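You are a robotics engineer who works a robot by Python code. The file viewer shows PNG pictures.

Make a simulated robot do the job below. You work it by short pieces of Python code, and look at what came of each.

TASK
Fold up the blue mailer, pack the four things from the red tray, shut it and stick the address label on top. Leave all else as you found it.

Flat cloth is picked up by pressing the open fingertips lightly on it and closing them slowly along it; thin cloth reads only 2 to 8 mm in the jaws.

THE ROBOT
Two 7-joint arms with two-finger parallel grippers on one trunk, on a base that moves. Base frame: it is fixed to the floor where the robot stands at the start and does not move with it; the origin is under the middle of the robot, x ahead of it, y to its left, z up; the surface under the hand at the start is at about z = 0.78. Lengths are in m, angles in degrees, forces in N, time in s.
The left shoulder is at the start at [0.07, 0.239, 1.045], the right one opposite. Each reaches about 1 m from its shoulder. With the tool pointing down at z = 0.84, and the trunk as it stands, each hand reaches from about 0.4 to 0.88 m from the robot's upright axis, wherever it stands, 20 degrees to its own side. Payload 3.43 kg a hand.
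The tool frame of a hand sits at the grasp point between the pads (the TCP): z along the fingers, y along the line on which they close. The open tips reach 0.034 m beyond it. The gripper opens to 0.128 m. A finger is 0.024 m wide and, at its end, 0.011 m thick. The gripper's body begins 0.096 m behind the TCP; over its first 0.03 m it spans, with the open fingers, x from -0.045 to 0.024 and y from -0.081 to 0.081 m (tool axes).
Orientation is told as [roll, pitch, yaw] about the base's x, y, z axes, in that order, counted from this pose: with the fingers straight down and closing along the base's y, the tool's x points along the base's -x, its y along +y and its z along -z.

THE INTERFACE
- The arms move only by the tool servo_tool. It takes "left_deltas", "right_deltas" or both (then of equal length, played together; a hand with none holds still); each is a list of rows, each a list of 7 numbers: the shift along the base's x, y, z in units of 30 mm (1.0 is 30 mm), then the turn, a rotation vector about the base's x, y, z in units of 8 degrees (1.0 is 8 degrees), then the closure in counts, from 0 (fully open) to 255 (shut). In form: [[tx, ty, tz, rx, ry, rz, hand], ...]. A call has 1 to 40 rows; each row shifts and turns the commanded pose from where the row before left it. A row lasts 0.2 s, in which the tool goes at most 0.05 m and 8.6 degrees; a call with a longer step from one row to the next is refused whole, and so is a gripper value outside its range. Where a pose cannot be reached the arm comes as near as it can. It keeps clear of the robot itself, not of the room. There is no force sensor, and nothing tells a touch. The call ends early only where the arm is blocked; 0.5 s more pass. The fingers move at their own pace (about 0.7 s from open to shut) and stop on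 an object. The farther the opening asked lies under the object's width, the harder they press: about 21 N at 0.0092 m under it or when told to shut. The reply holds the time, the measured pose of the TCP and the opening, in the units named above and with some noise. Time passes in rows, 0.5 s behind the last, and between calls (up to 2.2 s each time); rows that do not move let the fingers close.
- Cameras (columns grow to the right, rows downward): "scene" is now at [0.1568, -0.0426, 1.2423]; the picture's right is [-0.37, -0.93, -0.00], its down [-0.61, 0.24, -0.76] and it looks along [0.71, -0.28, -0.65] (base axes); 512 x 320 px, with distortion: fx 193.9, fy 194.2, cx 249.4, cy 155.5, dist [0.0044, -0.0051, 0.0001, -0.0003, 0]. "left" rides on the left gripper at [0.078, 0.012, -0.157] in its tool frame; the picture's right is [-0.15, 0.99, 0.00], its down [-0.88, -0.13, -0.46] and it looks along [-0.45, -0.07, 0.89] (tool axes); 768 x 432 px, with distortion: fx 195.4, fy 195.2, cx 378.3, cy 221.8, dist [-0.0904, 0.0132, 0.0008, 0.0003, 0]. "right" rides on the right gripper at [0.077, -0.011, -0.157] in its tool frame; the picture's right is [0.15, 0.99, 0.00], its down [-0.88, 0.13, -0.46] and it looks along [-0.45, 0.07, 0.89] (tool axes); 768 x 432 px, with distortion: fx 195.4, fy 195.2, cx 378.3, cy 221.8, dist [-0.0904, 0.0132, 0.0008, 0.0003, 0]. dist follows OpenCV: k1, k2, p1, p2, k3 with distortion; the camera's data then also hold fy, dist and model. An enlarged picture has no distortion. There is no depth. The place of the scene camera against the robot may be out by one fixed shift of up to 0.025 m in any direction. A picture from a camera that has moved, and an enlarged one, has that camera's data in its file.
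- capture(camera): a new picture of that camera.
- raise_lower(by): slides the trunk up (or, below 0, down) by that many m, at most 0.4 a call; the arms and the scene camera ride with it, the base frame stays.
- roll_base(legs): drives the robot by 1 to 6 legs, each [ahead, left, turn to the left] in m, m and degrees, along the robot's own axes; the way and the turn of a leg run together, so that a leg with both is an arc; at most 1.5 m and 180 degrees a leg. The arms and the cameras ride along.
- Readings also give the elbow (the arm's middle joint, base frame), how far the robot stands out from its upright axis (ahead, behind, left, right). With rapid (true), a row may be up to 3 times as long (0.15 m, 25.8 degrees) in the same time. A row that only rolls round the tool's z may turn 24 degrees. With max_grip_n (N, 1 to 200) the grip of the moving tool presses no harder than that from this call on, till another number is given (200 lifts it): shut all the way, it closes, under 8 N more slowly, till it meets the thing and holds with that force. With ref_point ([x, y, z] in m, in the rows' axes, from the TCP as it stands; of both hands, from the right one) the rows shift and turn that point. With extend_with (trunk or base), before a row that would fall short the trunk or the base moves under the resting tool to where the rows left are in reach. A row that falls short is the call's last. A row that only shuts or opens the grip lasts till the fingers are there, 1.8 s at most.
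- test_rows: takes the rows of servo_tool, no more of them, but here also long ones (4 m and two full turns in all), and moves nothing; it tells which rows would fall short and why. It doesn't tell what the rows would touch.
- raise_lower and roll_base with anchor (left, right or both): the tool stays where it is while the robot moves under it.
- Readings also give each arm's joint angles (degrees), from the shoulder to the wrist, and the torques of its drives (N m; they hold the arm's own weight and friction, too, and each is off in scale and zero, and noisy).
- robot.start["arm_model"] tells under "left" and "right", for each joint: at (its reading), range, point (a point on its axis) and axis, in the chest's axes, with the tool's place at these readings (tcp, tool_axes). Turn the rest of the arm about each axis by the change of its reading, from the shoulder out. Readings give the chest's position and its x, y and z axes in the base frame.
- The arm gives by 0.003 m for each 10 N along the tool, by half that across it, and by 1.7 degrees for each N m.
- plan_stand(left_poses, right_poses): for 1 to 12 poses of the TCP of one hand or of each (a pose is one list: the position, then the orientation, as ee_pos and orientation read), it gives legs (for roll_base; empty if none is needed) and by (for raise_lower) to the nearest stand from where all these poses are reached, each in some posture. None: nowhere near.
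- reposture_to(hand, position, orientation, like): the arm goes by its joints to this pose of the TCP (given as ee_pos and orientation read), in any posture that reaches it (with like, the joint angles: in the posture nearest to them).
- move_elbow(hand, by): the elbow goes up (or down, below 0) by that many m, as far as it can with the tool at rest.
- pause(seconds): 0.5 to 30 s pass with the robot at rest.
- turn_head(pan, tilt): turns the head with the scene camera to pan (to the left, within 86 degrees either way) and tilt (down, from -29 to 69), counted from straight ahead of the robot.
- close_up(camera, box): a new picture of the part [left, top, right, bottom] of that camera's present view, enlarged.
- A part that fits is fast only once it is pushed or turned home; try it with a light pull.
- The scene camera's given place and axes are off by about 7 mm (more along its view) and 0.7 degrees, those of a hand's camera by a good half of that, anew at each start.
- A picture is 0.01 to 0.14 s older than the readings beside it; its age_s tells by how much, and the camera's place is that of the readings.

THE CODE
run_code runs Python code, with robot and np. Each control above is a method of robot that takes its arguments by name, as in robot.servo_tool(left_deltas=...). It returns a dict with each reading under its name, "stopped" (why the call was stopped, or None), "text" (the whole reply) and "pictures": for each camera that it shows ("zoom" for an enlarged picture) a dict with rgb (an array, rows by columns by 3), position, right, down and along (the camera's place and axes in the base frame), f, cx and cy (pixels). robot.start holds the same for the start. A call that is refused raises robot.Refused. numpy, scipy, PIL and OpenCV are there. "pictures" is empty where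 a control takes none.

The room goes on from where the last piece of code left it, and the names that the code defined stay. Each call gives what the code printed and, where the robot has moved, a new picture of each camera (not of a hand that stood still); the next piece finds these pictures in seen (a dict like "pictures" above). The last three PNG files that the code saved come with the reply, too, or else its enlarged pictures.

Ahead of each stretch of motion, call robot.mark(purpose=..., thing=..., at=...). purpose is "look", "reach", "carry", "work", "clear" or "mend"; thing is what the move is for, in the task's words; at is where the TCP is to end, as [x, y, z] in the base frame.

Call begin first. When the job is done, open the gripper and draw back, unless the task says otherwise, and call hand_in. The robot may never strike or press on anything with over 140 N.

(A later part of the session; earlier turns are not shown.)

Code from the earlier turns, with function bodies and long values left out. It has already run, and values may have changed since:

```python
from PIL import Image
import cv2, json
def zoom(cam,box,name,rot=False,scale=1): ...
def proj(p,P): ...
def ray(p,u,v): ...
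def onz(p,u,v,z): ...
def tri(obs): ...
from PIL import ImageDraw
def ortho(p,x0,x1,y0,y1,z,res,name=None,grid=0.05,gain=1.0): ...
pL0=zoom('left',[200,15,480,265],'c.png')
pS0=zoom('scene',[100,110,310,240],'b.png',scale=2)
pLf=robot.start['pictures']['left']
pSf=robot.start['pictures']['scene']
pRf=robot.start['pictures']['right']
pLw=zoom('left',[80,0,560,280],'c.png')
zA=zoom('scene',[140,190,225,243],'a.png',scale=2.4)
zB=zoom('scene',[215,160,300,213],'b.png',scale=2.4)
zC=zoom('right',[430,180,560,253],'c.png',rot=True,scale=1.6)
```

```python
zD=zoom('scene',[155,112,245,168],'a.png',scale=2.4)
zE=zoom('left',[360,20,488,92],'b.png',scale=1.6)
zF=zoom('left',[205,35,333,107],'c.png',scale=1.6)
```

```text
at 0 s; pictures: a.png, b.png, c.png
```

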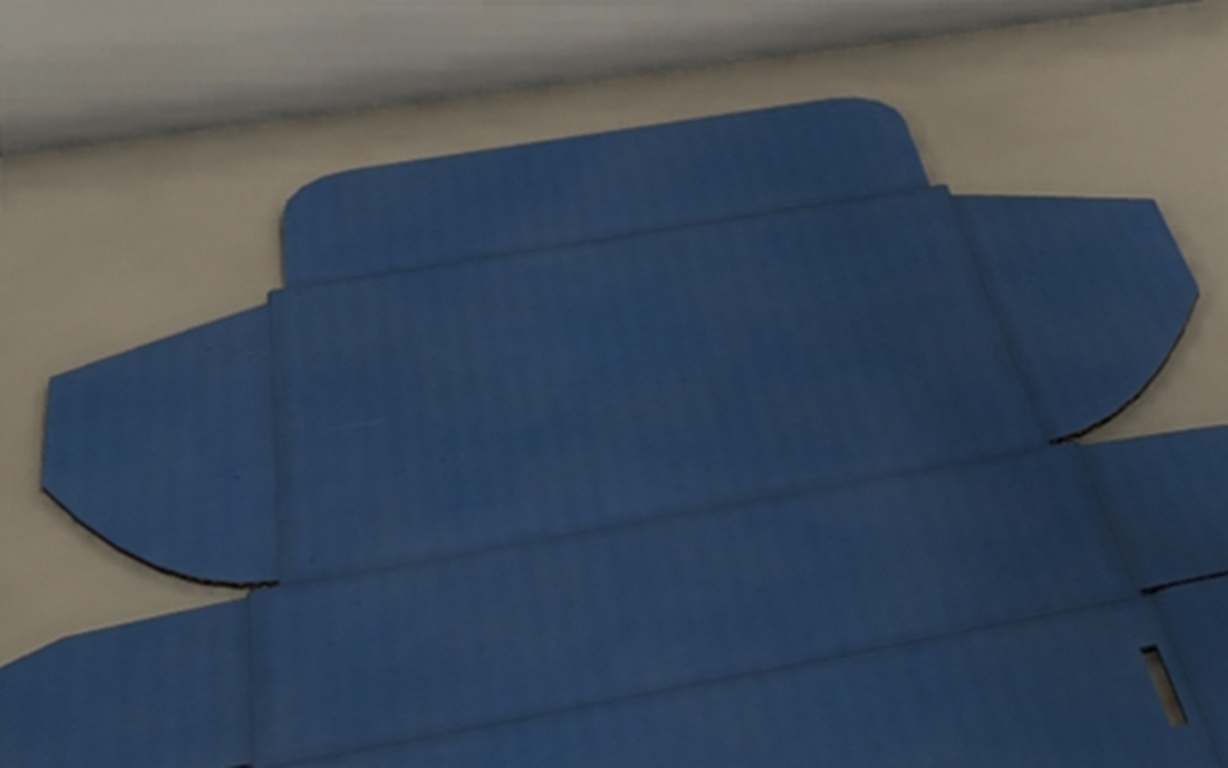

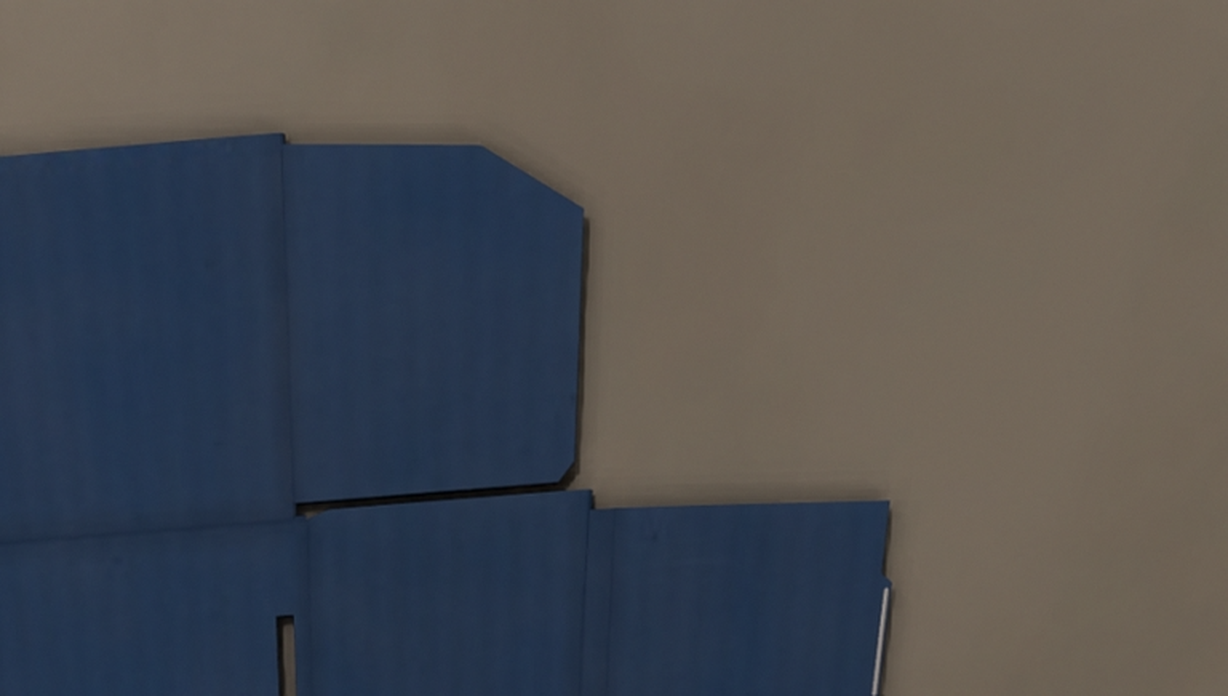

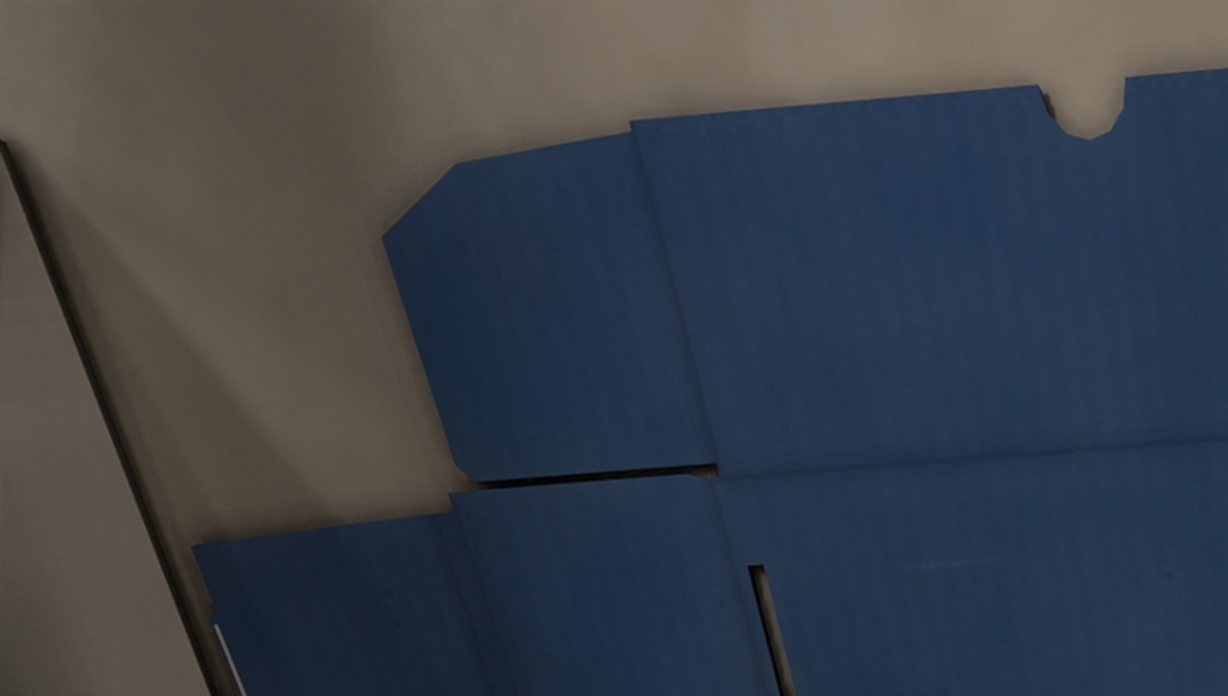

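```python
def o(p,u,v,s,rot=False):
    u=(u+0.5)/s-0.5; v=(v+0.5)/s-0.5
    if rot: H,W=p['rgb'].shape[:2]; u=W-1-u; v=H-1-v
    return (p,u,v)
pts={'fwL':[o(zA,498,538,2.4),o(zE,284,134,1.6)],
'earL1':[o(zA,75,558,2.4),o(zE,583,208,1.6)],
'earL2':[o(zA,220,583,2.4),o(zE,482,146,1.6)],
'swL':[o(zA,73,314,2.4),o(zE,592,490,1.6)],
'fwR':[o(zB,635,648,2.4),o(zF,630,121,1.6),o(zC,679,517,1.6,True)],
'earR':[o(zB,932,492,2.4),o(zF,383,237,1.6),o(zC,972,511,1.6,True)],
'iwR':[o(zB,1150,207,2.4),o(zF,191,546,1.6)],
'slotR':[o(zB,479,310,2.4),o(zF,756,566,1.6)],
'slotL':[o(zA,510,123,2.4),o(zE,286,617,1.6),o(zC,106,54,1.6,True)],
'notchL':[o(zA,1080,385,2.4),o(zF,1126,77,1.6),o(zC,227,416,1.6,True)]}
for k,v in pts.items():
    X,e=tri(v); print(k,X.round(4),np.round(e,4),[onz(*a,0.783)[:2].round(4) for a in v])
    if len(v)==3: print('   LR',tri(v[1:]))
help(robot.servo_tool); print([m for m in dir(robot) if not m.startswith('_')])
```

```text
fwL [0.4619 0.0422 0.7866] [0.0014 0.0014] [array([0.4643, 0.0415]), array([0.4604, 0.0439])]
earL1 [0.485  0.1109 0.7867] [0.0015 0.0015] [array([0.4875, 0.1106]), array([0.4836, 0.1132])]
earL2 [0.4708 0.0877 0.7867] [0.0016 0.0016] [array([0.4733, 0.0871]), array([0.4692, 0.09  ])]
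swL [0.5381 0.1117 0.7859] [0.0011 0.0011] [array([0.5405, 0.1116]), array([0.5374, 0.1136])]
fwR [ 0.4401 -0.1831  0.7876] [0.0034 0.0025 0.0053] [array([ 0.4471, -0.1852]), array([ 0.4409, -0.1849]), array([ 0.4358, -0.1803])]
   LR (array([ 0.43827229, -0.18298513,  0.78400304]), [0.003352235413949673, 0.0033522354139496487])
earR [ 0.4523 -0.2549  0.7868] [0.0039 0.0015 0.0051] [array([ 0.4595, -0.2567]), array([ 0.4524, -0.2573]), array([ 0.4482, -0.2541])]
   LR (array([ 0.45031171, -0.25572647,  0.78337231]), [0.002649517273571007, 0.0026495172735710444])
iwR [ 0.5077 -0.3372  0.79  ] [0.0009 0.0009] [array([ 0.5126, -0.3406]), array([ 0.5057, -0.3436])]
slotR [ 0.5345 -0.1868  0.7889] [0.0001 0.0001] [array([ 0.5393, -0.1885]), array([ 0.5332, -0.1894])]
slotL [0.5483 0.0324 0.7916] [0.0028 0.0052 0.0063] [array([0.5558, 0.0309]), array([0.5521, 0.0324]), array([0.5482, 0.0476])]
   LR (array([0.54852258, 0.03481065, 0.79016496]), [0.005461766550133159, 0.005461766550133215])
notchL [ 0.4493 -0.059   0.7897] [0.0029 0.0043 0.0062] [array([ 0.4565, -0.0609]), array([ 0.4513, -0.0599]), array([ 0.4452, -0.0504])]
   LR (array([ 0.44799681, -0.05724286,  0.78629651]), [0.004841524355514481, 0.004841524355514502])
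Help on function call in module __main__:

call(**given)

['Refused', 'start']
at 0 s; pictures: none, as the robot has not moved
```

```python
from scipy.spatial.transform import Rotation as Rot, Slerp
R0=np.diag([-1.,1.,-1.])
def Rori(o): return Rot.from_euler('xyz',o,degrees=True).as_matrix()@R0
def oriR(R): return Rot.from_matrix(R@R0.T).as_euler('xyz',degrees=True)
def Rz(a): return Rot.from_euler('z',a,degrees=True).as_matrix()
def Rax(ax,a): ax=np.array(ax,float); return Rot.from_rotvec(ax/np.linalg.norm(ax)*np.radians(a)).as_matrix()
S=dict(robot.start)
def rows_between(p0,Ra,p1,Rb,g,n=None,dmax=0.045,amax=8.0):
    rv=Rot.from_matrix(Rb@Ra.T).as_rotvec(degrees=True); d=np.array(p1)-np.array(p0)
    if n is None: n=max(1,int(np.ceil(max(np.linalg.norm(d)/dmax,np.linalg.norm(rv)/amax))))
    return [list(d/n/0.03)+list(rv/n/8)+[g] for i in range(n)]
r=robot.test_rows(left_deltas=rows_between(S['left_ee_pos'],Rori(S['left_orientation']),[0.62,-0.05,0.82],Rori([0,0,-4.4]),0))
print(r)
r=robot.test_rows(right_deltas=rows_between(S['right_ee_pos'],Rori(S['right_orientation']),[0.42,-0.12,0.82],Rori([0,-30,-4.4]),0))
print(r['text'])
zoom('scene',[300,85,420,200],'a.png',scale=2)
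pSc=zoom('scene',[0,60,460,320],'b.png',scale=2.4)
ortho(pSf,0.1,1.1,-0.95,0.55,0.78,0.0012,'c.png',gain=1.3,grid=0.1)
```

```text
{'stopped': None, 'text': 'every row is in reach', 'every row is in reach': '', 'pictures': {}}
right hand would fall short: row 5, 6, 7, 8, 9 (row 5: joint 4 at its end (1 is at the shoulder); short by 0.027 m and 2.0 degrees; the last pose is in reach with the trunk moved by 0.15 m; with extend_with the robot looks for a place from which the rows are in reach)
at 0 s; pictures: scene, a.png, b.png, c.png
```

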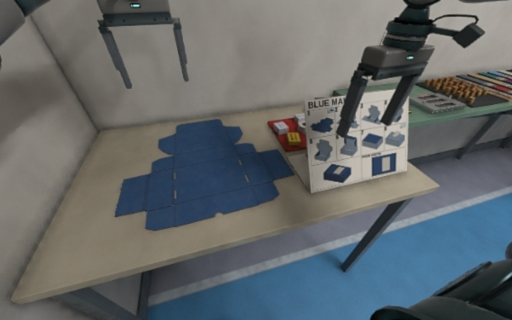

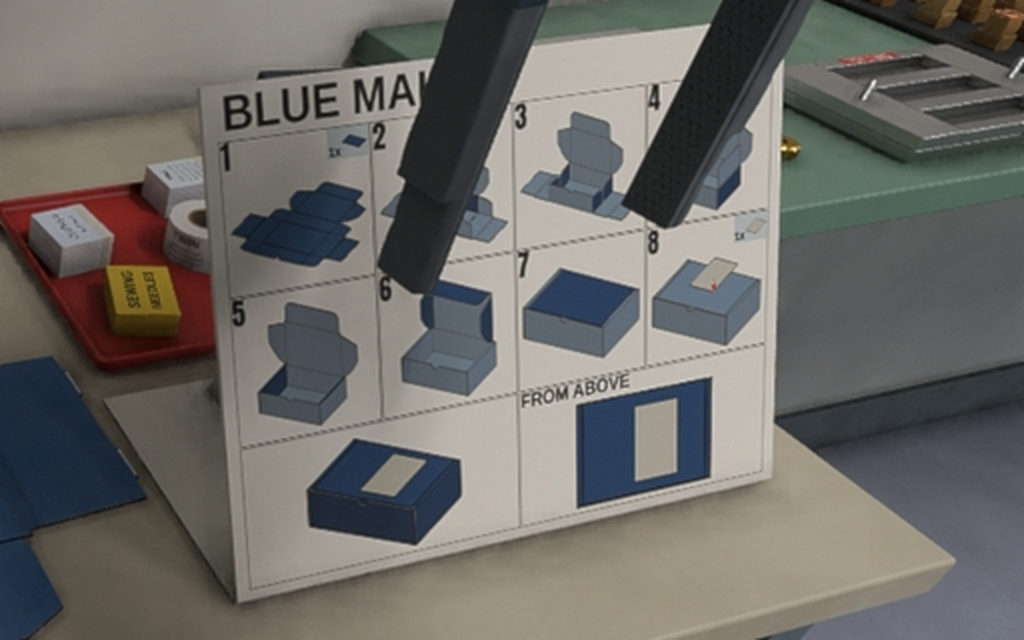

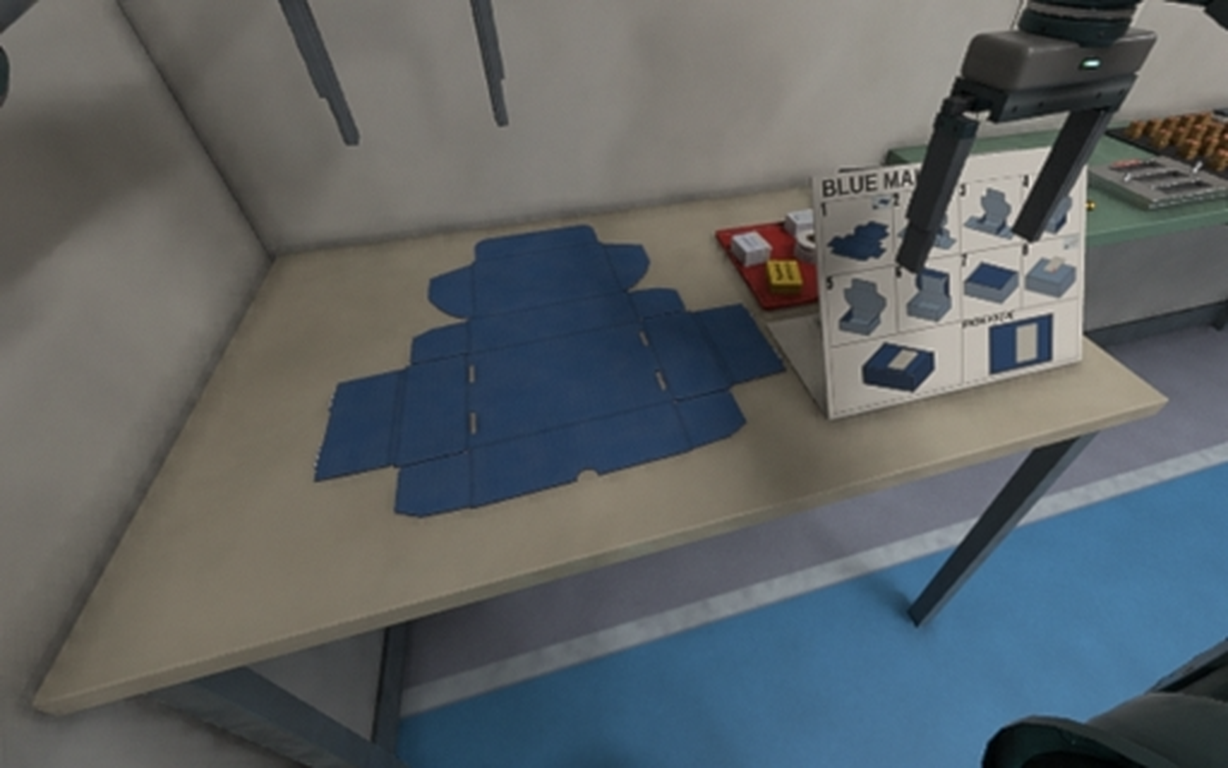

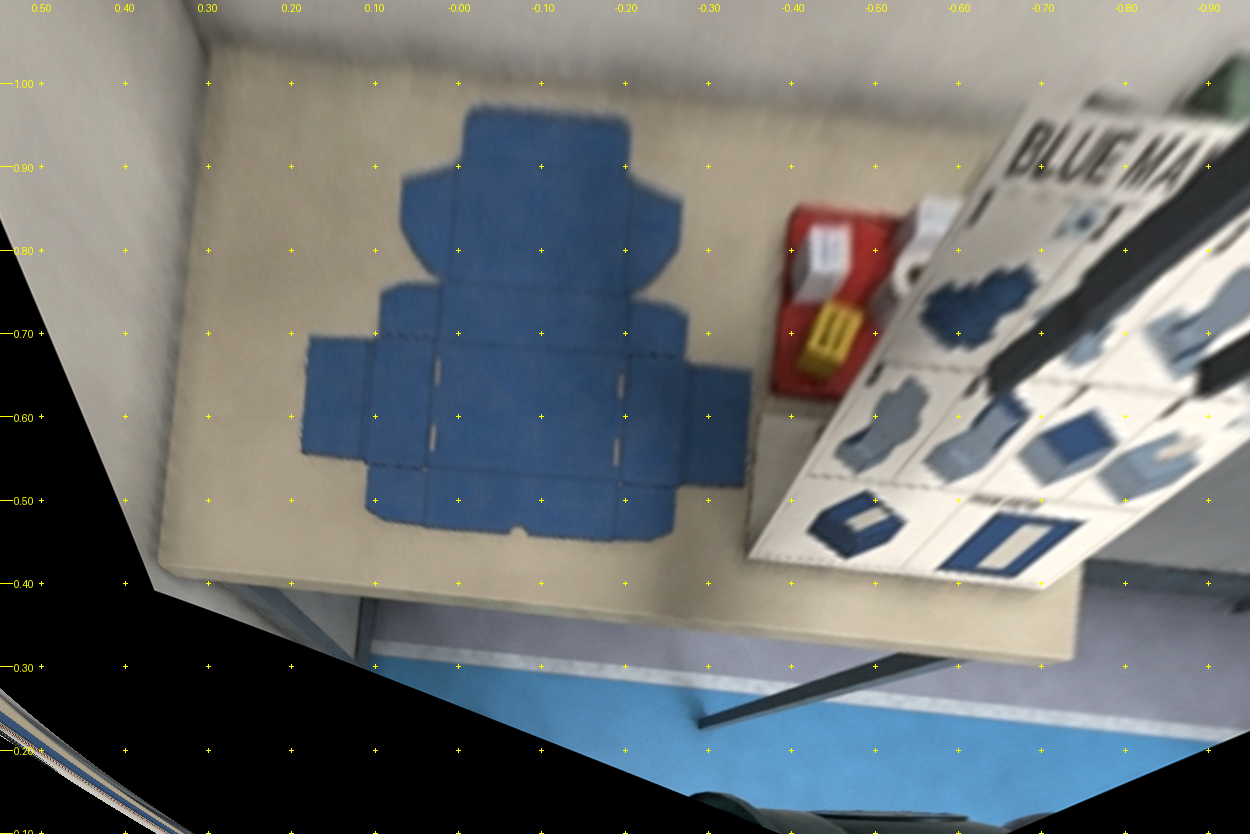

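```python
gA=zoom('scene',[330,0,500,140],'a.png',scale=2.4)
gB=zoom('scene',[90,40,200,100],'b.png',scale=2.4)
gC=zoom('left',[410,170,538,242],'c.png',scale=1.5)
```

```text
at 0 s; pictures: a.png, b.png, c.png
```

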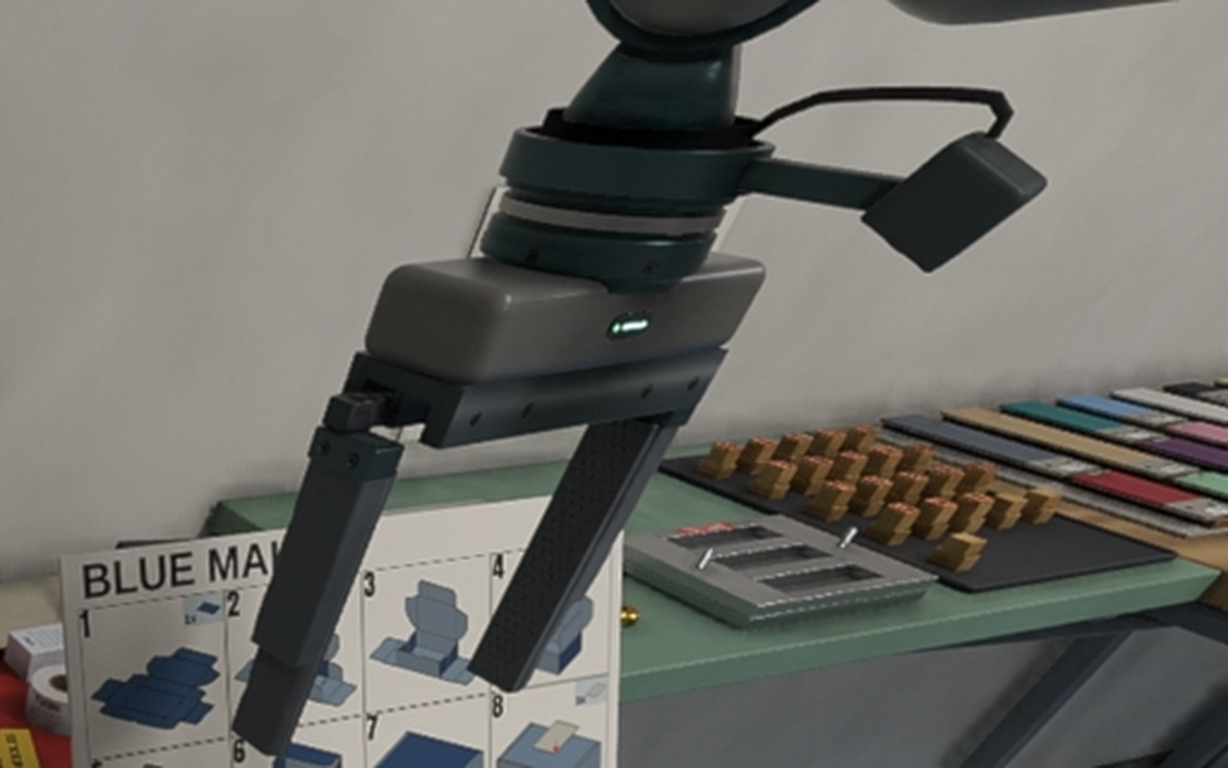

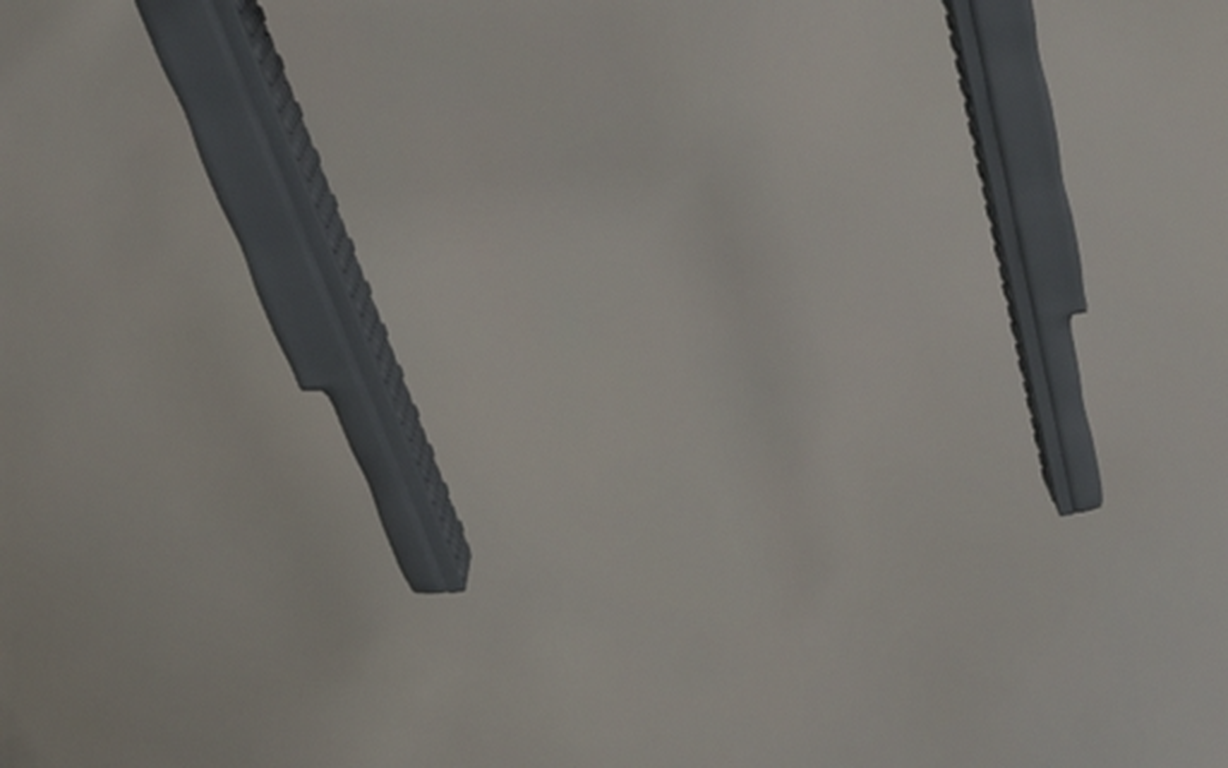

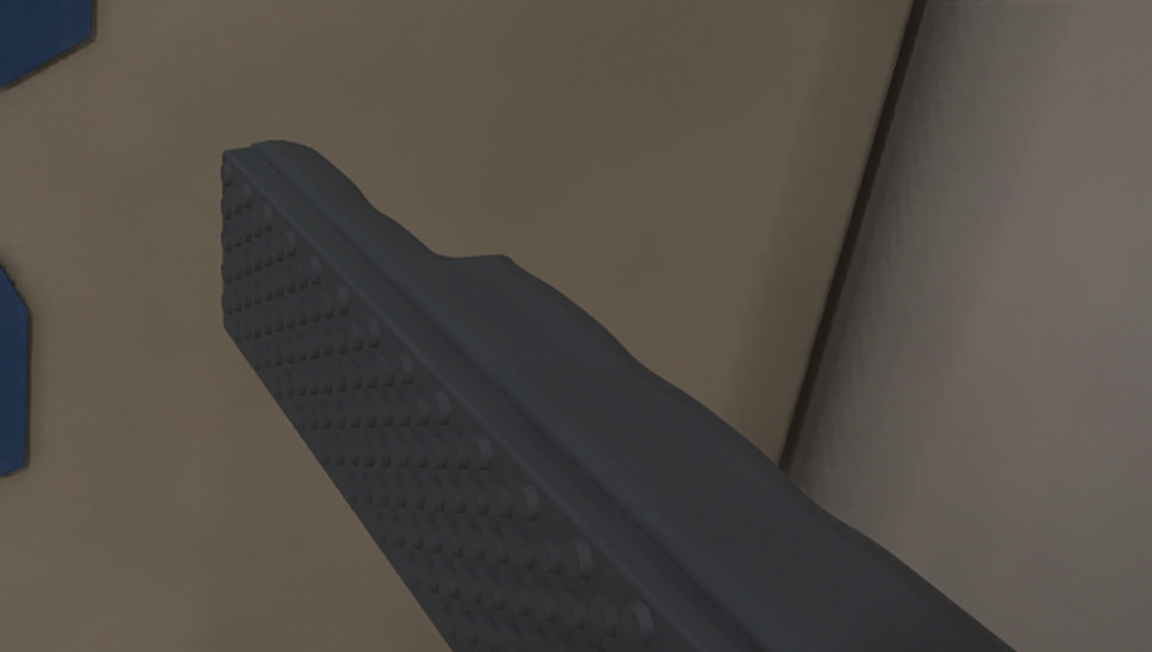

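```python
AM=robot.start['arm_model']
def fk(side,q,S_=None,full=False):
    m=AM[side]; R=np.eye(3); t=np.zeros(3); pts=[];axs=[]
    for i in range(7):
        a=np.array(m['axis'][i]);a=a/np.linalg.norm(a);p=np.array(m['point'][i])
        pts.append(R@p+t);axs.append(R@a)
        Ri=Rot.from_rotvec(a*np.radians(q[i]-m['at'][i])).as_matrix()
        t=R@(p-Ri@p)+t; R=R@Ri
    P=R@np.array(m['tcp'])+t; Rt=R@np.array(m['tool_axes']).T
    S_=S_ or S; C=np.array(S_['chest axes']).T; c=np.array(S_['chest position'])
    P=C@P+c;Rt=C@Rt;pts=np.array(pts)@C.T+c;axs=np.array(axs)@C.T
    return (P,Rt,pts,axs) if full else (P,Rt)
def ik(side,q,P,R,S_=None,it=60,qpref=None,kp=0.0):
    q=np.array(q,float);rg=np.array(AM[side]['range'])
    for k in range(it):
        p,Rt,pts,axs=fk(side,q,S_,True)
        e=np.r_[P-p,0.25*Rot.from_matrix(R@Rt.T).as_rotvec()]
        J=np.vstack([np.cross(axs,p-pts).T,0.25*axs.T])
        W=np.ones(7)
        for _ in range(2):
            Jw=J*W; Jp=Jw.T@np.linalg.inv(Jw@Jw.T+1e-4*np.eye(6)); dq=Jp@e
            if qpref is not None: dq=dq+W*((np.eye(7)-Jp@Jw)@(kp*np.radians(qpref-q)))
            bad=((q<=rg[:,0]+1e-6)&(dq<0))|((q>=rg[:,1]-1e-6)&(dq>0))
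            if not bad.any(): break
            W[bad]=0
        dq=np.degrees(dq); dq*=min(1,15/(np.abs(dq).max()+1e-9))
        q=np.clip(q+dq,rg[:,0],rg[:,1])
        if np.linalg.norm(e)<1e-4 and qpref is None: break
    p,Rt,pts,axs=fk(side,q,S_,True)
    return q,np.linalg.norm(P-p),np.degrees(Rot.from_matrix(R@Rt.T).magnitude()),pts
for s in('left','right'):
    P,Rt,pts,axs=fk(s,S[s+'_joint angles'],full=True);print(P.round(4),oriR(Rt).round(1),pts[3].round(3),pts[5].round(3))
def fakeS(x,y,h,dz):
    return {'chest axes':Rz(h).T.tolist(),'chest position':[x+0.005,y,1.0434+dz]}
def simpath(side,q,poses,S_):
    p,R=fk(side,q,S_)
    for P1,R1 in poses:
        P1=np.array(P1,float)
        n=max(1,int(max(np.linalg.norm(P1-p)/0.04,np.degrees(Rot.from_matrix(R1@R.T).magnitude())/8)))
        rv=Rot.from_matrix(R1@R.T).as_rotvec()
        for k in range(1,n+1):
            q,ep,er,pts=ik(side,q,p+(P1-p)*k/n,Rot.from_rotvec(rv*k/n).as_matrix()@R,S_)
        print(side,np.round(P1,3),oriR(R1).round(),'q',q.round(),'err',round(ep,3),round(er,1),'elb',pts[3].round(2),'wr',pts[5].round(2))
        p,R=P1,R1
    return q
for st in [(0,0,0,0.15),(0,-0.1,0,0.15),(0.0,-0.1,0,0.25)]:
    F=fakeS(*st);print(st)
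    simpath('left',S['left_joint angles'],[([0.55,-0.03,0.82],Rori([-30,0,-4])),([0.55,0.23,0.82],Rori([0,0,-4])),([0.55,0.23,0.82],Rori([0,0,86])),([0.55,-0.03,0.82],Rori([0,0,-4]))],F)
    simpath('right',S['right_joint angles'],[([0.42,-0.1,0.82],Rori([0,0,-4])),([0.38,-0.1,0.82],Rori([0,0,86])),([0.86,-0.1,0.82],Rori([0,0,86])),([0.55,-0.13,0.82],Rori([30,0,-4]))],F)
c1=tri([o(gA,62,557,2.4),(pLf,-30,100)])
print(onz(gA,*o(gA,62,557,2.4)[1:],1.0),onz(gA,*o(gA,62,557,2.4)[1:],1.04))
print(tri([o(gA,620,488,2.4),(pRf,137,263)]))
```

```text
[ 0.7029 -0.0032  1.0967] [-0.1 -0.2  0.1] [0.463 0.203 1.212] [ 0.702 -0.003  1.333]
[ 0.4076 -0.438   1.0295] [-0.  -0.2 -0.1] [ 0.104 -0.585  1.296] [ 0.407 -0.438  1.266]
(0, 0, 0, 0.15)
left [ 0.55 -0.03  0.82] [-30.   0.  -4.] q [  70.   27.  -89.  102.  -98.   58. -112.] err 0.0 0.0 elb [0.44 0.4  1.06] wr [0.56 0.09 1.02]
left [0.55 0.23 0.82] [ 0.  0. -4.] q [  80.   45.  -98.  110. -102.   78. -117.] err 0.0 0.0 elb [0.39 0.52 1.13] wr [0.55 0.23 1.06]
left [0.55 0.23 0.82] [ 0.  0. 86.] q [  75.   45.  -92.  110. -104.   82.  -28.] err 0.0 0.0 elb [0.39 0.52 1.11] wr [0.55 0.23 1.06]
left [ 0.55 -0.03  0.82] [ 0.  0. -4.] q [  79.   12.  -98.   95. -101.   82.  -99.] err 0.0 0.0 elb [0.49 0.3  1.11] wr [ 0.55 -0.03  1.06]
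right [ 0.42 -0.1   0.82] [ 0.  0. -4.] q [-66. 147.  39. 135.  76. -40. 103.] err 0.075 10.2 elb [ 0.42 -0.45  1.32] wr [ 0.42 -0.2   1.1 ]
right [ 0.38 -0.1   0.82] [ 0.  0. 86.] q [-66. 147.  38. 140.  72. -40.  19.] err 0.076 10.3 elb [ 0.42 -0.45  1.32] wr [ 0.39 -0.2   1.1 ]
right [ 0.86 -0.1   0.82] [ 0.  0. 86.] q [-66. 147.  42.  96.  99. -32. -29.] err 0.209 25.7 elb [ 0.42 -0.45  1.32] wr [ 0.63 -0.26  1.15]
right [ 0.55 -0.13  0.82] [30.  0. -4.] q [-66. 147.  28. 115. 129. -10.  39.] err 0.042 2.2 elb [ 0.42 -0.46  1.32] wr [ 0.52 -0.27  1.06]
(0, -0.1, 0, 0.15)
left [ 0.55 -0.03  0.82] [-30.   0.  -4.] q [  68.   39.  -86.  106.  -94.   59. -122.] err 0.0 0.0 elb [0.4  0.38 1.06] wr [0.56 0.09 1.02]
left [0.55 0.23 0.82] [ 0.  0. -4.] q [  77.   56.  -95.  108. -102.   78. -130.] err 0.0 0.0 elb [0.33 0.48 1.13] wr [0.55 0.23 1.06]
left [0.55 0.23 0.82] [ 0.  0. 86.] q [  73.   56.  -89.  108. -103.   81.  -40.] err 0.0 0.0 elb [0.33 0.48 1.12] wr [0.55 0.23 1.06]
left [ 0.55 -0.03  0.82] [ 0.  0. -4.] q [  78.   25.  -96.  104. -103.   82. -103.] err 0.0 0.0 elb [0.46 0.29 1.11] wr [ 0.55 -0.03  1.06]
right [ 0.42 -0.1   0.82] [ 0.  0. -4.] q [-66. 147.  45. 136.  79. -37. 103.] err 0.135 17.3 elb [ 0.42 -0.55  1.33] wr [ 0.42 -0.28  1.13]
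right [ 0.38 -0.1   0.82] [ 0.  0. 86.] q [-66. 147.  45. 140.  76. -37.  19.] err 0.136 17.4 elb [ 0.42 -0.55  1.33] wr [ 0.4  -0.28  1.13]
right [ 0.86 -0.1   0.82] [ 0.  0. 86.] q [-66. 147.  46. 100.  94. -30. -21.] err 0.258 29.6 elb [ 0.42 -0.55  1.33] wr [ 0.61 -0.33  1.16]
right [ 0.55 -0.13  0.82] [30.  0. -4.] q [-66. 147.  36. 120.  97. -12.  75.] err 0.101 5.0 elb [ 0.42 -0.55  1.32] wr [ 0.5  -0.33  1.09]
(0.0, -0.1, 0, 0.25)
left [ 0.55 -0.03  0.82] [-30.   0.  -4.] q [  61.   36.  -90.   97.  -97.   52. -128.] err 0.0 0.0 elb [0.39 0.37 1.12] wr [0.56 0.09 1.02]
left [0.55 0.23 0.82] [ 0.  0. -4.] q [  69.   52.  -99.  101. -108.   69. -131.] err 0.0 0.0 elb [0.34 0.46 1.19] wr [0.55 0.23 1.06]
left [0.55 0.23 0.82] [ 0.  0. 86.] q [  63.   52.  -90.  101. -111.   73.  -42.] err 0.0 0.0 elb [0.33 0.46 1.16] wr [0.55 0.23 1.06]
left [ 0.55 -0.03  0.82] [ 0.  0. -4.] q [  70.   23. -100.   97. -110.   75. -106.] err 0.0 0.0 elb [0.45 0.28 1.15] wr [ 0.55 -0.03  1.06]
right [ 0.42 -0.1   0.82] [ 0.  0. -4.] q [-66. 147.  34. 136.  62. -28. 113.] err 0.196 19.6 elb [ 0.42 -0.56  1.42] wr [ 0.41 -0.31  1.18]
right [ 0.38 -0.1   0.82] [ 0.  0. 86.] q [-66. 147.  33. 140.  58. -29.  28.] err 0.198 19.6 elb [ 0.42 -0.56  1.42] wr [ 0.39 -0.32  1.19]
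right [ 0.86 -0.1   0.82] [ 0.  0. 86.] q [-66. 147.  39. 103.  90. -24. -18.] err 0.315 28.8 elb [ 0.42 -0.55  1.42] wr [ 0.6  -0.35  1.22]
right [ 0.55 -0.13  0.82] [30.  0. -4.] q [-66. 147.  15. 115.  91.  14.  82.] err 0.196 18.0 elb [ 0.42 -0.56  1.42] wr [ 0.5  -0.43  1.11]
[ 0.58471322 -0.37890731  1.        ] [ 0.51407133 -0.32338815  1.04      ]
(array([ 0.56293919, -0.79042647,  0.98233112]), [0.005294883227530434, 0.005294883227530675])
at 0 s; pictures: none, as the robot has not moved
```

```python
from scipy.optimize import least_squares
def rod(a,t):
    x,y,z=a;c=np.cos(t);s=np.sin(t);C=1-c
    return np.array([[c+x*x*C,x*y*C-z*s,x*z*C+y*s],[y*x*C+z*s,c+y*y*C,y*z*C-x*s],[z*x*C-y*s,z*y*C+x*s,c+z*z*C]])
AX={s:np.array(AM[s]['axis'])/np.linalg.norm(AM[s]['axis'],axis=1)[:,None] for s in AM}
PT={s:np.array(AM[s]['point']) for s in AM}; RG={s:np.array(AM[s]['range']) for s in AM}
def fk(side,q,S_=None,full=False):
    m=AM[side]; R=np.eye(3); t=np.zeros(3); pts=np.zeros((7,3));axs=np.zeros((7,3))
    for i in range(7):
        a=AX[side][i];p=PT[side][i]
        pts[i]=R@p+t;axs[i]=R@a
        Ri=rod(a,np.radians(q[i]-m['at'][i]))
        t=R@(p-Ri@p)+t; R=R@Ri
    P=R@np.array(m['tcp'])+t; Rt=R@np.array(m['tool_axes']).T
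    S_=S_ or S; C=np.array(S_['chest axes']).T; c=np.array(S_['chest position'])
    P=C@P+c;Rt=C@Rt
    return (P,Rt,pts@C.T+c,axs@C.T) if full else (P,Rt)
def segd(a,b,c,d):
    t=np.linspace(0,1,14)[:,None];A=a+(b-a)*t
    e=d-c;s=np.clip((A-c)@e/(e@e),0,1)[:,None]
    return np.linalg.norm(A-(c+s*e),axis=1).min()
CT0=np.array([0.555,-0.362,1.015]);CT1=np.array([0.525,-0.72,1.015]);CB0=np.array([0.415,-0.35,0.78])
def wallL(P): P=np.atleast_2d(P); return (0.365-0.1*(P[:,0]-0.42)-P[:,1]).min()
def wallB(P): P=np.atleast_2d(P); return (1.045+0.095*(P[:,1]-0.3)-P[:,0]).min()
def armclear(pts):
    sh,el,wr=pts[1],pts[3],pts[5]
    w=min(wallL(el)-0.065,wallL(wr)-0.05)
    c=min(segd(el,wr,CT0,CT1),segd(el,wr,CT0,CB0),segd(sh,el,CT0,CT1))-0.055
    return w,c
def best(side,P,R,F,n=12,q0=None,seed=0):
    rs=np.random.RandomState(seed);rg=RG[side];out=[]
    mid=rg.mean(1);half=(rg[:,1]-rg[:,0])/2
    def res(q):
        p,Rt,pts,axs=fk(side,q,F,True);w,c=armclear(pts)
        E=R@Rt.T;er=0.5*np.array([E[2,1]-E[1,2],E[0,2]-E[2,0],E[1,0]-E[0,1]])
        return np.r_[100*(p-P),30*er,10*(3-np.trace(E)),0.3*((q-mid)/half)**3,5*max(0,0.08-w),5*max(0,0.08-c)]
    for k in range(n):
        qi=np.clip(q0,rg[:,0]+1,rg[:,1]-1) if q0 is not None else mid+half*rs.uniform(-.7,.7,7)
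        r=least_squares(res,qi,bounds=(rg[:,0],rg[:,1]),max_nfev=60,x_scale=30)
        if all(np.abs(r.x-x[1]).max()>15 for x in out): out.append((r.cost,r.x))
        if q0 is not None: break
    out.sort(key=lambda x:x[0]);return out
def show(side,q,F,P=None):
    p,Rt,pts,_=fk(side,q,F,True);print('  ',side,np.round(q),'elb',pts[3].round(2),'clr',np.round(armclear(pts),2),'err',None if P is None else round(np.linalg.norm(p-P),3))
F=fakeS(0.0,-0.17,-4.4,0.25)
for side,P,o_ in [('left',[0.6,-0.05,0.82],[-25,0,-4]),('left',[0.6,0.21,0.82],[0,0,-4]),('left',[0.6,0.21,0.82],[0,0,-94]),('right',[0.43,-0.1,0.82],[0,0,-4]),('right',[0.56,-0.25,0.82],[0,0,-4]),('right',[0.8,-0.1,0.82],[0,0,86])]:
    print(side,P,o_)
    for c,q in best(side,np.array(P),Rori(o_),F,8)[:3]: print(round(c,3),end='');show(side,q,F,np.array(P))
```

```text
left [0.6, -0.05, 0.82] [-25, 0, -4]
0.01   left [ 32.  29. -35.  93.  61. -89.  36.] elb [0.33 0.23 0.98] clr [0.07 0.36] err 0.0
0.032   left [  32.   29.  -37.   93. -118.   88. -144.] elb [0.33 0.24 0.98] clr [0.07 0.36] err 0.0
0.058   left [  91.   32. -138.   93.  -61.   24. -145.] elb [0.48 0.24 1.28] clr [0.05 0.36] err 0.0
left [0.6, 0.21, 0.82] [0, 0, -4]
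0.049   left [ 50. -18.  68.  92. -52. -97. -63.] elb [ 0.41 -0.07  1.03] clr [0.09 0.27] err 0.0
0.232   left [  99.   46. -147.   92.  -83.   40. -140.] elb [0.42 0.34 1.31] clr [-0.04  0.52] err 0.0
800.004   left [-15.  25.   4.  98. -71.   3. -80.] elb [0.04 0.25 0.91] clr [0.08 0.54] err 0.0
left [0.6, 0.21, 0.82] [0, 0, -94]
4.88   left [ 99.  -3. 147.  99. -85. -33. 172.] elb [0.52 0.03 1.34] clr [0.09 0.45] err 0.015
800.008   left [ -1.  11.  -6. 108. -41. -70. 102.] elb [0.12 0.14 0.87] clr [0.19 0.37] err 0.0
800.009   left [-15.  25.   3.  99.  50.  -1.  66.] elb [0.03 0.25 0.91] clr [0.09 0.53] err 0.0
right [0.43, -0.1, 0.82] [0, 0, -4]
0.022   right [  70.    2. -106.  100. -113.   78.  -77.] elb [ 0.45 -0.43  1.14] clr [0.41 0.1 ] err 0.0
2.176   right [   6.  -23.  -32.  101.  -18. -115.   27.] elb [ 0.14 -0.24  0.91] clr [0.42 0.23] err 0.014
210.931   right [   1.  -18.   -7.  109. -164.  108.  172.] elb [ 0.1  -0.28  0.89] clr [0.6  0.06] err 0.072
right [0.56, -0.25, 0.82] [0, 0, -4]
0.036   right [  86.   13. -124.   92.  -96.   56.  -99.] elb [ 0.47 -0.51  1.25] clr [0.55 0.05] err 0.0
0.094   right [  22.  -23.   -4.   92.  -22. -115.    3.] elb [ 0.24 -0.26  0.94] clr [0.55 0.06] err 0.0
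800.005   right [ 28.  29. -49.  77. -60.  55.  -4.] elb [ 0.24 -0.61  0.97] clr [0.78 0.08] err 0.0
right [0.8, -0.1, 0.82] [0, 0, 86]
25.398   right [ 70. -23.  13.   2. 164.  67. 112.] elb [ 0.45 -0.28  1.19] clr [0.45 0.12] err 0.057
116.382   right [  91.  -15. -147.   63.  -90.   31. -172.] elb [ 0.47 -0.32  1.28] clr [0.43 0.14] err 0.079
800.027   right [  70.   -9. -101.   34.  -99.   42.  -42.] elb [ 0.45 -0.35  1.15] clr [0.45 0.07] err 0.0
at 0 s; pictures: none, as the robot has not moved
```

```python
ZT=0.782
class Box:
    def __init__(s,x,y,a): s.c=np.array([x,y,ZT]);s.a=a;s.R=Rz(a)
    def P(s,u,v,w=0): return s.c+s.R@np.array([u,v,w])
    def O(s,roll=0,pitch=0,yaw=0): return s.R@Rot.from_euler('zyx',[yaw,pitch,roll],degrees=True).as_matrix()@R0
    def loc(s,P): return (np.asarray(P)-s.c)@s.R
    def moved(s,du,dv): p=s.P(du,dv);return Box(p[0],p[1],s.a)
TIP=0.034
def T(b,u,v,w,roll=0,pitch=0,yaw=0):
    R=b.O(roll,pitch,yaw);return b.P(u,v,w)-R[:,2]*TIP,R
c0=Box(0.597,-0.0845,-4.4);c1=c0.moved(-0.10,0.02);c2=c0.moved(0,0.02);c3=c0.moved(0,0.125)
KL=[T(c0,.03,0,0,-25),T(c1,-.03,0.05,0,-25),T(c2,-.095,.17,.01),T(c2,.095,.17,.01,-25),T(c2,0,.285,0),T(c2,0,.03,.1),T(c2,0,.03,.17),T(c3,0,.07,0,-25)]
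KR=[T(c0,-.16,-.03,0),T(c0,-.05,-.03,.04),T(c1,.378,-.05,0),T(c1,.3,-.05,.02,0,0,90),T(c1,.04,-.05,.24,0,0,90),T(c2,-.095,-.17,.01),T(c2,.095,-.17,.01,25),T(c2,0,-.07,0,25),T(c3,0,-.285,0),T(c3,0,-.03,.17),(np.array([.78,-.55,.83]),Rori([0,0,0]))]
qL0=np.array([80,20,-115,95,-95,60,-110.]);qR0=np.array([75,5,-110,100,70,-70,100.])
def evalstand(F,verbose=False):
    tot=[]
    for side,K,q0 in(('left',KL,qL0),('right',KR,qR0)):
        for P,R in K:
            c,q=best(side,P,R,F,1,q0)[0];tot.append(c)
            if verbose: print(P.round(2),round(c,2),end='');show(side,q,F,P)
    return tot
for st in [(0.1,-0.2,5,.25),(0.1,-0.25,15,.25),(0.12,-0.2,10,.2),(0.1,-0.3,25,.25),(0.12,-0.25,15,.2),(0.14,-0.25,15,.3),(0.12,-0.15,0,.2)]:
    t=evalstand(fakeS(*st));print(st,round(sum(t),2),np.round(t,2))
```

```text
(0.1, -0.2, 5, 0.25) 2.18 [0.05 0.24 0.23 0.23 0.28 0.03 0.03 0.32 0.03 0.02 0.52 0.01 0.02 0.04
 0.02 0.05 0.03 0.02 0.01]
(0.1, -0.25, 15, 0.25) 1.24 [0.04 0.14 0.12 0.42 0.14 0.02 0.02 0.07 0.03 0.02 0.01 0.01 0.01 0.04
 0.01 0.05 0.03 0.02 0.  ]
(0.12, -0.2, 10, 0.2) 1.77 [0.05 0.26 0.23 0.24 0.3  0.03 0.03 0.34 0.04 0.02 0.01 0.01 0.02 0.05
 0.01 0.06 0.04 0.02 0.01]
(0.1, -0.3, 25, 0.25) 13.45 [3.000e-02 9.000e-02 6.000e-02 1.086e+01 7.000e-02 2.000e-02 2.000e-02
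 2.060e+00 3.000e-02 2.000e-02 1.000e-02 1.000e-02 1.000e-02 4.000e-02
 1.000e-02 5.000e-02 3.000e-02 2.000e-02 0.000e+00]
(0.12, -0.25, 15, 0.2) 1.21 [0.05 0.19 0.16 0.07 0.18 0.03 0.03 0.25 0.04 0.02 0.01 0.01 0.02 0.05
 0.01 0.06 0.04 0.02 0.01]
(0.14, -0.25, 15, 0.3) 1.26 [0.04 0.16 0.15 0.35 0.17 0.03 0.03 0.08 0.03 0.02 0.01 0.01 0.02 0.04
 0.01 0.05 0.03 0.02 0.  ]
(0.12, -0.15, 0, 0.2) 2.51 [0.06 0.36 0.34 0.33 0.52 0.04 0.04 0.52 0.04 0.02 0.02 0.01 0.02 0.05
 0.02 0.06 0.04 0.02 0.01]
at 0 s; pictures: none, as the robot has not moved
```

```python
F=fakeS(0.12,-0.28,18,.23)
t=evalstand(F,True);print(sum(t))
```

```text
[ 0.63 -0.07  0.81] 0.02   left [  54.   28.  -74.   92. -101.   74. -145.] elb [0.37 0.23 1.05] clr [0.07 0.34] err 0.0
[0.47 0.01 0.81] 0.13   left [  97.   35. -147.  117.  -86.   20. -137.] elb [0.39 0.3  1.29] clr [0.   0.42] err 0.0
[0.52 0.11 0.83] 0.11   left [ 102.   33. -147.  114. -103.   40. -120.] elb [0.4  0.29 1.32] clr [0.01 0.42] err 0.0
[0.71 0.11 0.82] 0.84   left [  61.   31.  -71.   66.  -90.   79. -172.] elb [0.38 0.26 1.1 ] clr [0.05 0.53] err 0.007
[0.62 0.22 0.82] 0.12   left [  99.   31. -147.   86.  -73.   40. -160.] elb [0.41 0.28 1.31] clr [0.02 0.53] err 0.0
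[ 0.6  -0.03  0.92] 0.02   left [  97.   23. -120.  109.  -92.   62. -117.] elb [0.46 0.23 1.31] clr [0.07 0.3 ] err 0.0
[ 0.6  -0.03  0.99] 0.02   left [ 105.   23. -119.  112.  -84.   64. -119.] elb [0.44 0.23 1.37] clr [0.07 0.34] err 0.0
[0.61 0.12 0.81] 0.07   left [  39.   33.  -39.   83. -108.   95. -172.] elb [0.28 0.26 1.  ] clr [0.06 0.53] err 0.0
[ 0.44 -0.1   0.82] 0.03   right [  73.    3. -112.  114.   65.  -78.  140.] elb [ 0.65 -0.35  1.14] clr [0.42 0.08] err 0.0
[ 0.54 -0.11  0.86] 0.02   right [  74.   13. -101.  109.   70.  -82.  121.] elb [ 0.67 -0.42  1.15] clr [0.41 0.09] err 0.0
[ 0.87 -0.14  0.82] 0.01   right [ 70.   7. -84.  42.  74. -78.  58.] elb [ 0.65 -0.38  1.13] clr [0.41 0.09] err 0.0
[ 0.79 -0.13  0.84] 0.01   right [ 73.  15. -92.  68.  77. -78. -12.] elb [ 0.67 -0.43  1.15] clr [0.41 0.11] err 0.0
[ 0.53 -0.11  1.06] 0.02   right [ 102.   12. -100.  116.   97.  -78.   35.] elb [ 0.68 -0.41  1.36] clr [0.41 0.25] err 0.0
[ 0.49 -0.23  0.83] 0.05   right [  84.   18. -125.  127.   62.  -66.  140.] elb [ 0.69 -0.46  1.22] clr [0.53 0.06] err 0.0
[ 0.68 -0.26  0.82] 0.01   right [ 62.  47. -91. 111.  64. -52.  90.] elb [ 0.62 -0.68  1.13] clr [0.64 0.06] err 0.0
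[ 0.59 -0.15  0.81] 0.05   right [  82.   26. -124.  115.   46.  -40.  133.] elb [ 0.68 -0.52  1.2 ] clr [0.55 0.04] err 0.0
[ 0.58 -0.24  0.82] 0.03   right [  85.   26. -123.  117.   68.  -62.  121.] elb [ 0.69 -0.52  1.22] clr [0.54 0.05] err 0.0
[0.6  0.01 0.99] 0.02   right [ 90.  -0. -99.  87.  91. -81. 109.] elb [ 0.66 -0.32  1.27] clr [0.29 0.2 ] err 0.0
[ 0.78 -0.55  0.83] 0.0   right [ 59.  64. -80.  96.  75. -74.  51.] elb [ 0.56 -0.78  1.17] clr [0.83 0.1 ] err 0.0
1.6016146056435587
at 0 s; pictures: none, as the robot has not moved
```

```python
qL0=np.array([35,15,-30,85,30,-90,10.]);qR0=np.array([35,15,-30,85,30,-90,10.])
for st in [(0.12,-0.12,-4,.38),(0.14,-0.15,0,.35),(0.14,-0.15,0,.3),(0.12,-0.2,10,.35),(0.16,-0.12,0,.4)]:
    t=evalstand(fakeS(*st));print(st,round(sum(t),2),np.round(t,2))
evalstand(fakeS(0.13,-0.16,4,.36),True);
```

```text
(0.12, -0.12, -4, 0.38) 10.49 [1.000e-02 1.000e-02 3.000e-02 1.000e-02 2.000e-02 4.000e-02 6.000e-02
 2.000e-02 2.000e-02 1.000e-02 1.009e+01 2.000e-02 2.000e-02 2.000e-02
 3.000e-02 3.000e-02 4.000e-02 2.000e-02 0.000e+00]
(0.14, -0.15, 0, 0.35) 1.59 [0.01 0.02 0.03 0.02 0.03 0.04 0.07 0.02 0.03 0.04 1.09 0.01 0.02 0.03
 0.02 0.04 0.05 0.02 0.  ]
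(0.14, -0.15, 0, 0.3) 0.98 [0.01 0.03 0.06 0.03 0.04 0.06 0.09 0.03 0.05 0.09 0.03 0.01 0.02 0.05
 0.2  0.05 0.11 0.02 0.  ]
(0.12, -0.2, 10, 0.35) 1.02 [0.   0.01 0.02 0.01 0.02 0.03 0.04 0.01 0.03 0.05 0.59 0.01 0.02 0.04
 0.01 0.05 0.06 0.02 0.  ]
(0.16, -0.12, 0, 0.4) 1.24 [0.01 0.01 0.02 0.01 0.02 0.04 0.06 0.02 0.02 0.02 0.86 0.01 0.02 0.02
 0.01 0.03 0.04 0.02 0.  ]
[ 0.63 -0.07  0.81] 0.01   left [ 24.  21. -48.  90.  52. -78.  33.] elb [0.36 0.23 1.04] clr [0.08 0.34] err 0.0
[0.47 0.01 0.81] 0.01   left [ -4.  24. -24. 113.  44. -89.  24.] elb [0.17 0.25 1.01] clr [0.08 0.42] err 0.0
[0.52 0.11 0.83] 0.03   left [   1.   23.  -22.  114.   23. -105.   21.] elb [0.21 0.25 1.01] clr [0.08 0.42] err 0.0
[0.71 0.11 0.82] 0.01   left [ 25.  19. -17.  73.  49. -92.   2.] elb [0.38 0.23 1.05] clr [0.07 0.53] err 0.0
[0.62 0.22 0.82] 0.02   left [  11.   21.   -8.   93.   22. -101.    1.] elb [0.28 0.24 1.01] clr [0.08 0.53] err 0.0
[ 0.6  -0.03  0.92] 0.03   left [  33.   22.  -56.  109.   41. -108.   54.] elb [0.41 0.23 1.07] clr [0.07 0.3 ] err 0.0
[ 0.6  -0.03  0.99] 0.05   left [  39.   22.  -55.  115.   49. -115.   61.] elb [0.45 0.24 1.1 ] clr [0.06 0.33] err 0.0
[0.61 0.12 0.81] 0.02   left [ 11.  21. -10.  89.  48. -96.   4.] elb [0.28 0.24 1.02] clr [0.07 0.53] err 0.0
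[ 0.44 -0.1   0.82] 0.02   right [  25.   12.  -80.  108.   28. -100.   93.] elb [ 0.41 -0.44  1.02] clr [0.42 0.07] err 0.0
[ 0.54 -0.11  0.86] 0.04   right [  21.    6.  -55.  103.   22. -109.   68.] elb [ 0.39 -0.4   1.01] clr [0.41 0.07] err 0.0
[ 0.87 -0.14  0.82] 1.16   right [ 60. -11. -68.  10.  57. -64.  31.] elb [ 0.57 -0.25  1.21] clr [0.41 0.17] err 0.012
[ 0.79 -0.13  0.84] 0.01   right [ 58.   5. -85.  53.  63. -73. -31.] elb [ 0.59 -0.37  1.18] clr [0.41 0.11] err 0.0
[ 0.53 -0.11  1.06] 0.02   right [  85.   12. -105.  121.   78.  -79.   29.] elb [ 0.64 -0.42  1.36] clr [0.41 0.27] err 0.0
[ 0.49 -0.23  0.83] 0.03   right [  19.   26.  -64.  116.   29. -100.   77.] elb [ 0.37 -0.54  1.03] clr [0.53 0.06] err 0.0
[ 0.68 -0.26  0.82] 0.01   right [  60.   38. -104.   91.   74.  -36.   64.] elb [ 0.54 -0.61  1.22] clr [0.64 0.06] err 0.0
[ 0.59 -0.15  0.81] 0.04   right [  2.  -6. -12. 100.  18. -94.  23.] elb [ 0.26 -0.34  0.98] clr [0.55 0.05] err 0.0
[ 0.58 -0.24  0.82] 0.05   right [   2.   -8.  -11.  103.   -8. -107.   18.] elb [ 0.26 -0.32  0.98] clr [0.54 0.06] err 0.0
[0.6  0.01 0.99] 0.02   right [ 74.  -1. -99.  91.  74. -82. 103.] elb [ 0.62 -0.32  1.28] clr [0.29 0.22] err 0.0
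[ 0.78 -0.55  0.83] 0.0   right [ 47.  45. -69.  67.  67. -70.  25.] elb [ 0.49 -0.65  1.19] clr [0.83 0.09] err 0.0
at 0 s; pictures: none, as the robot has not moved
```

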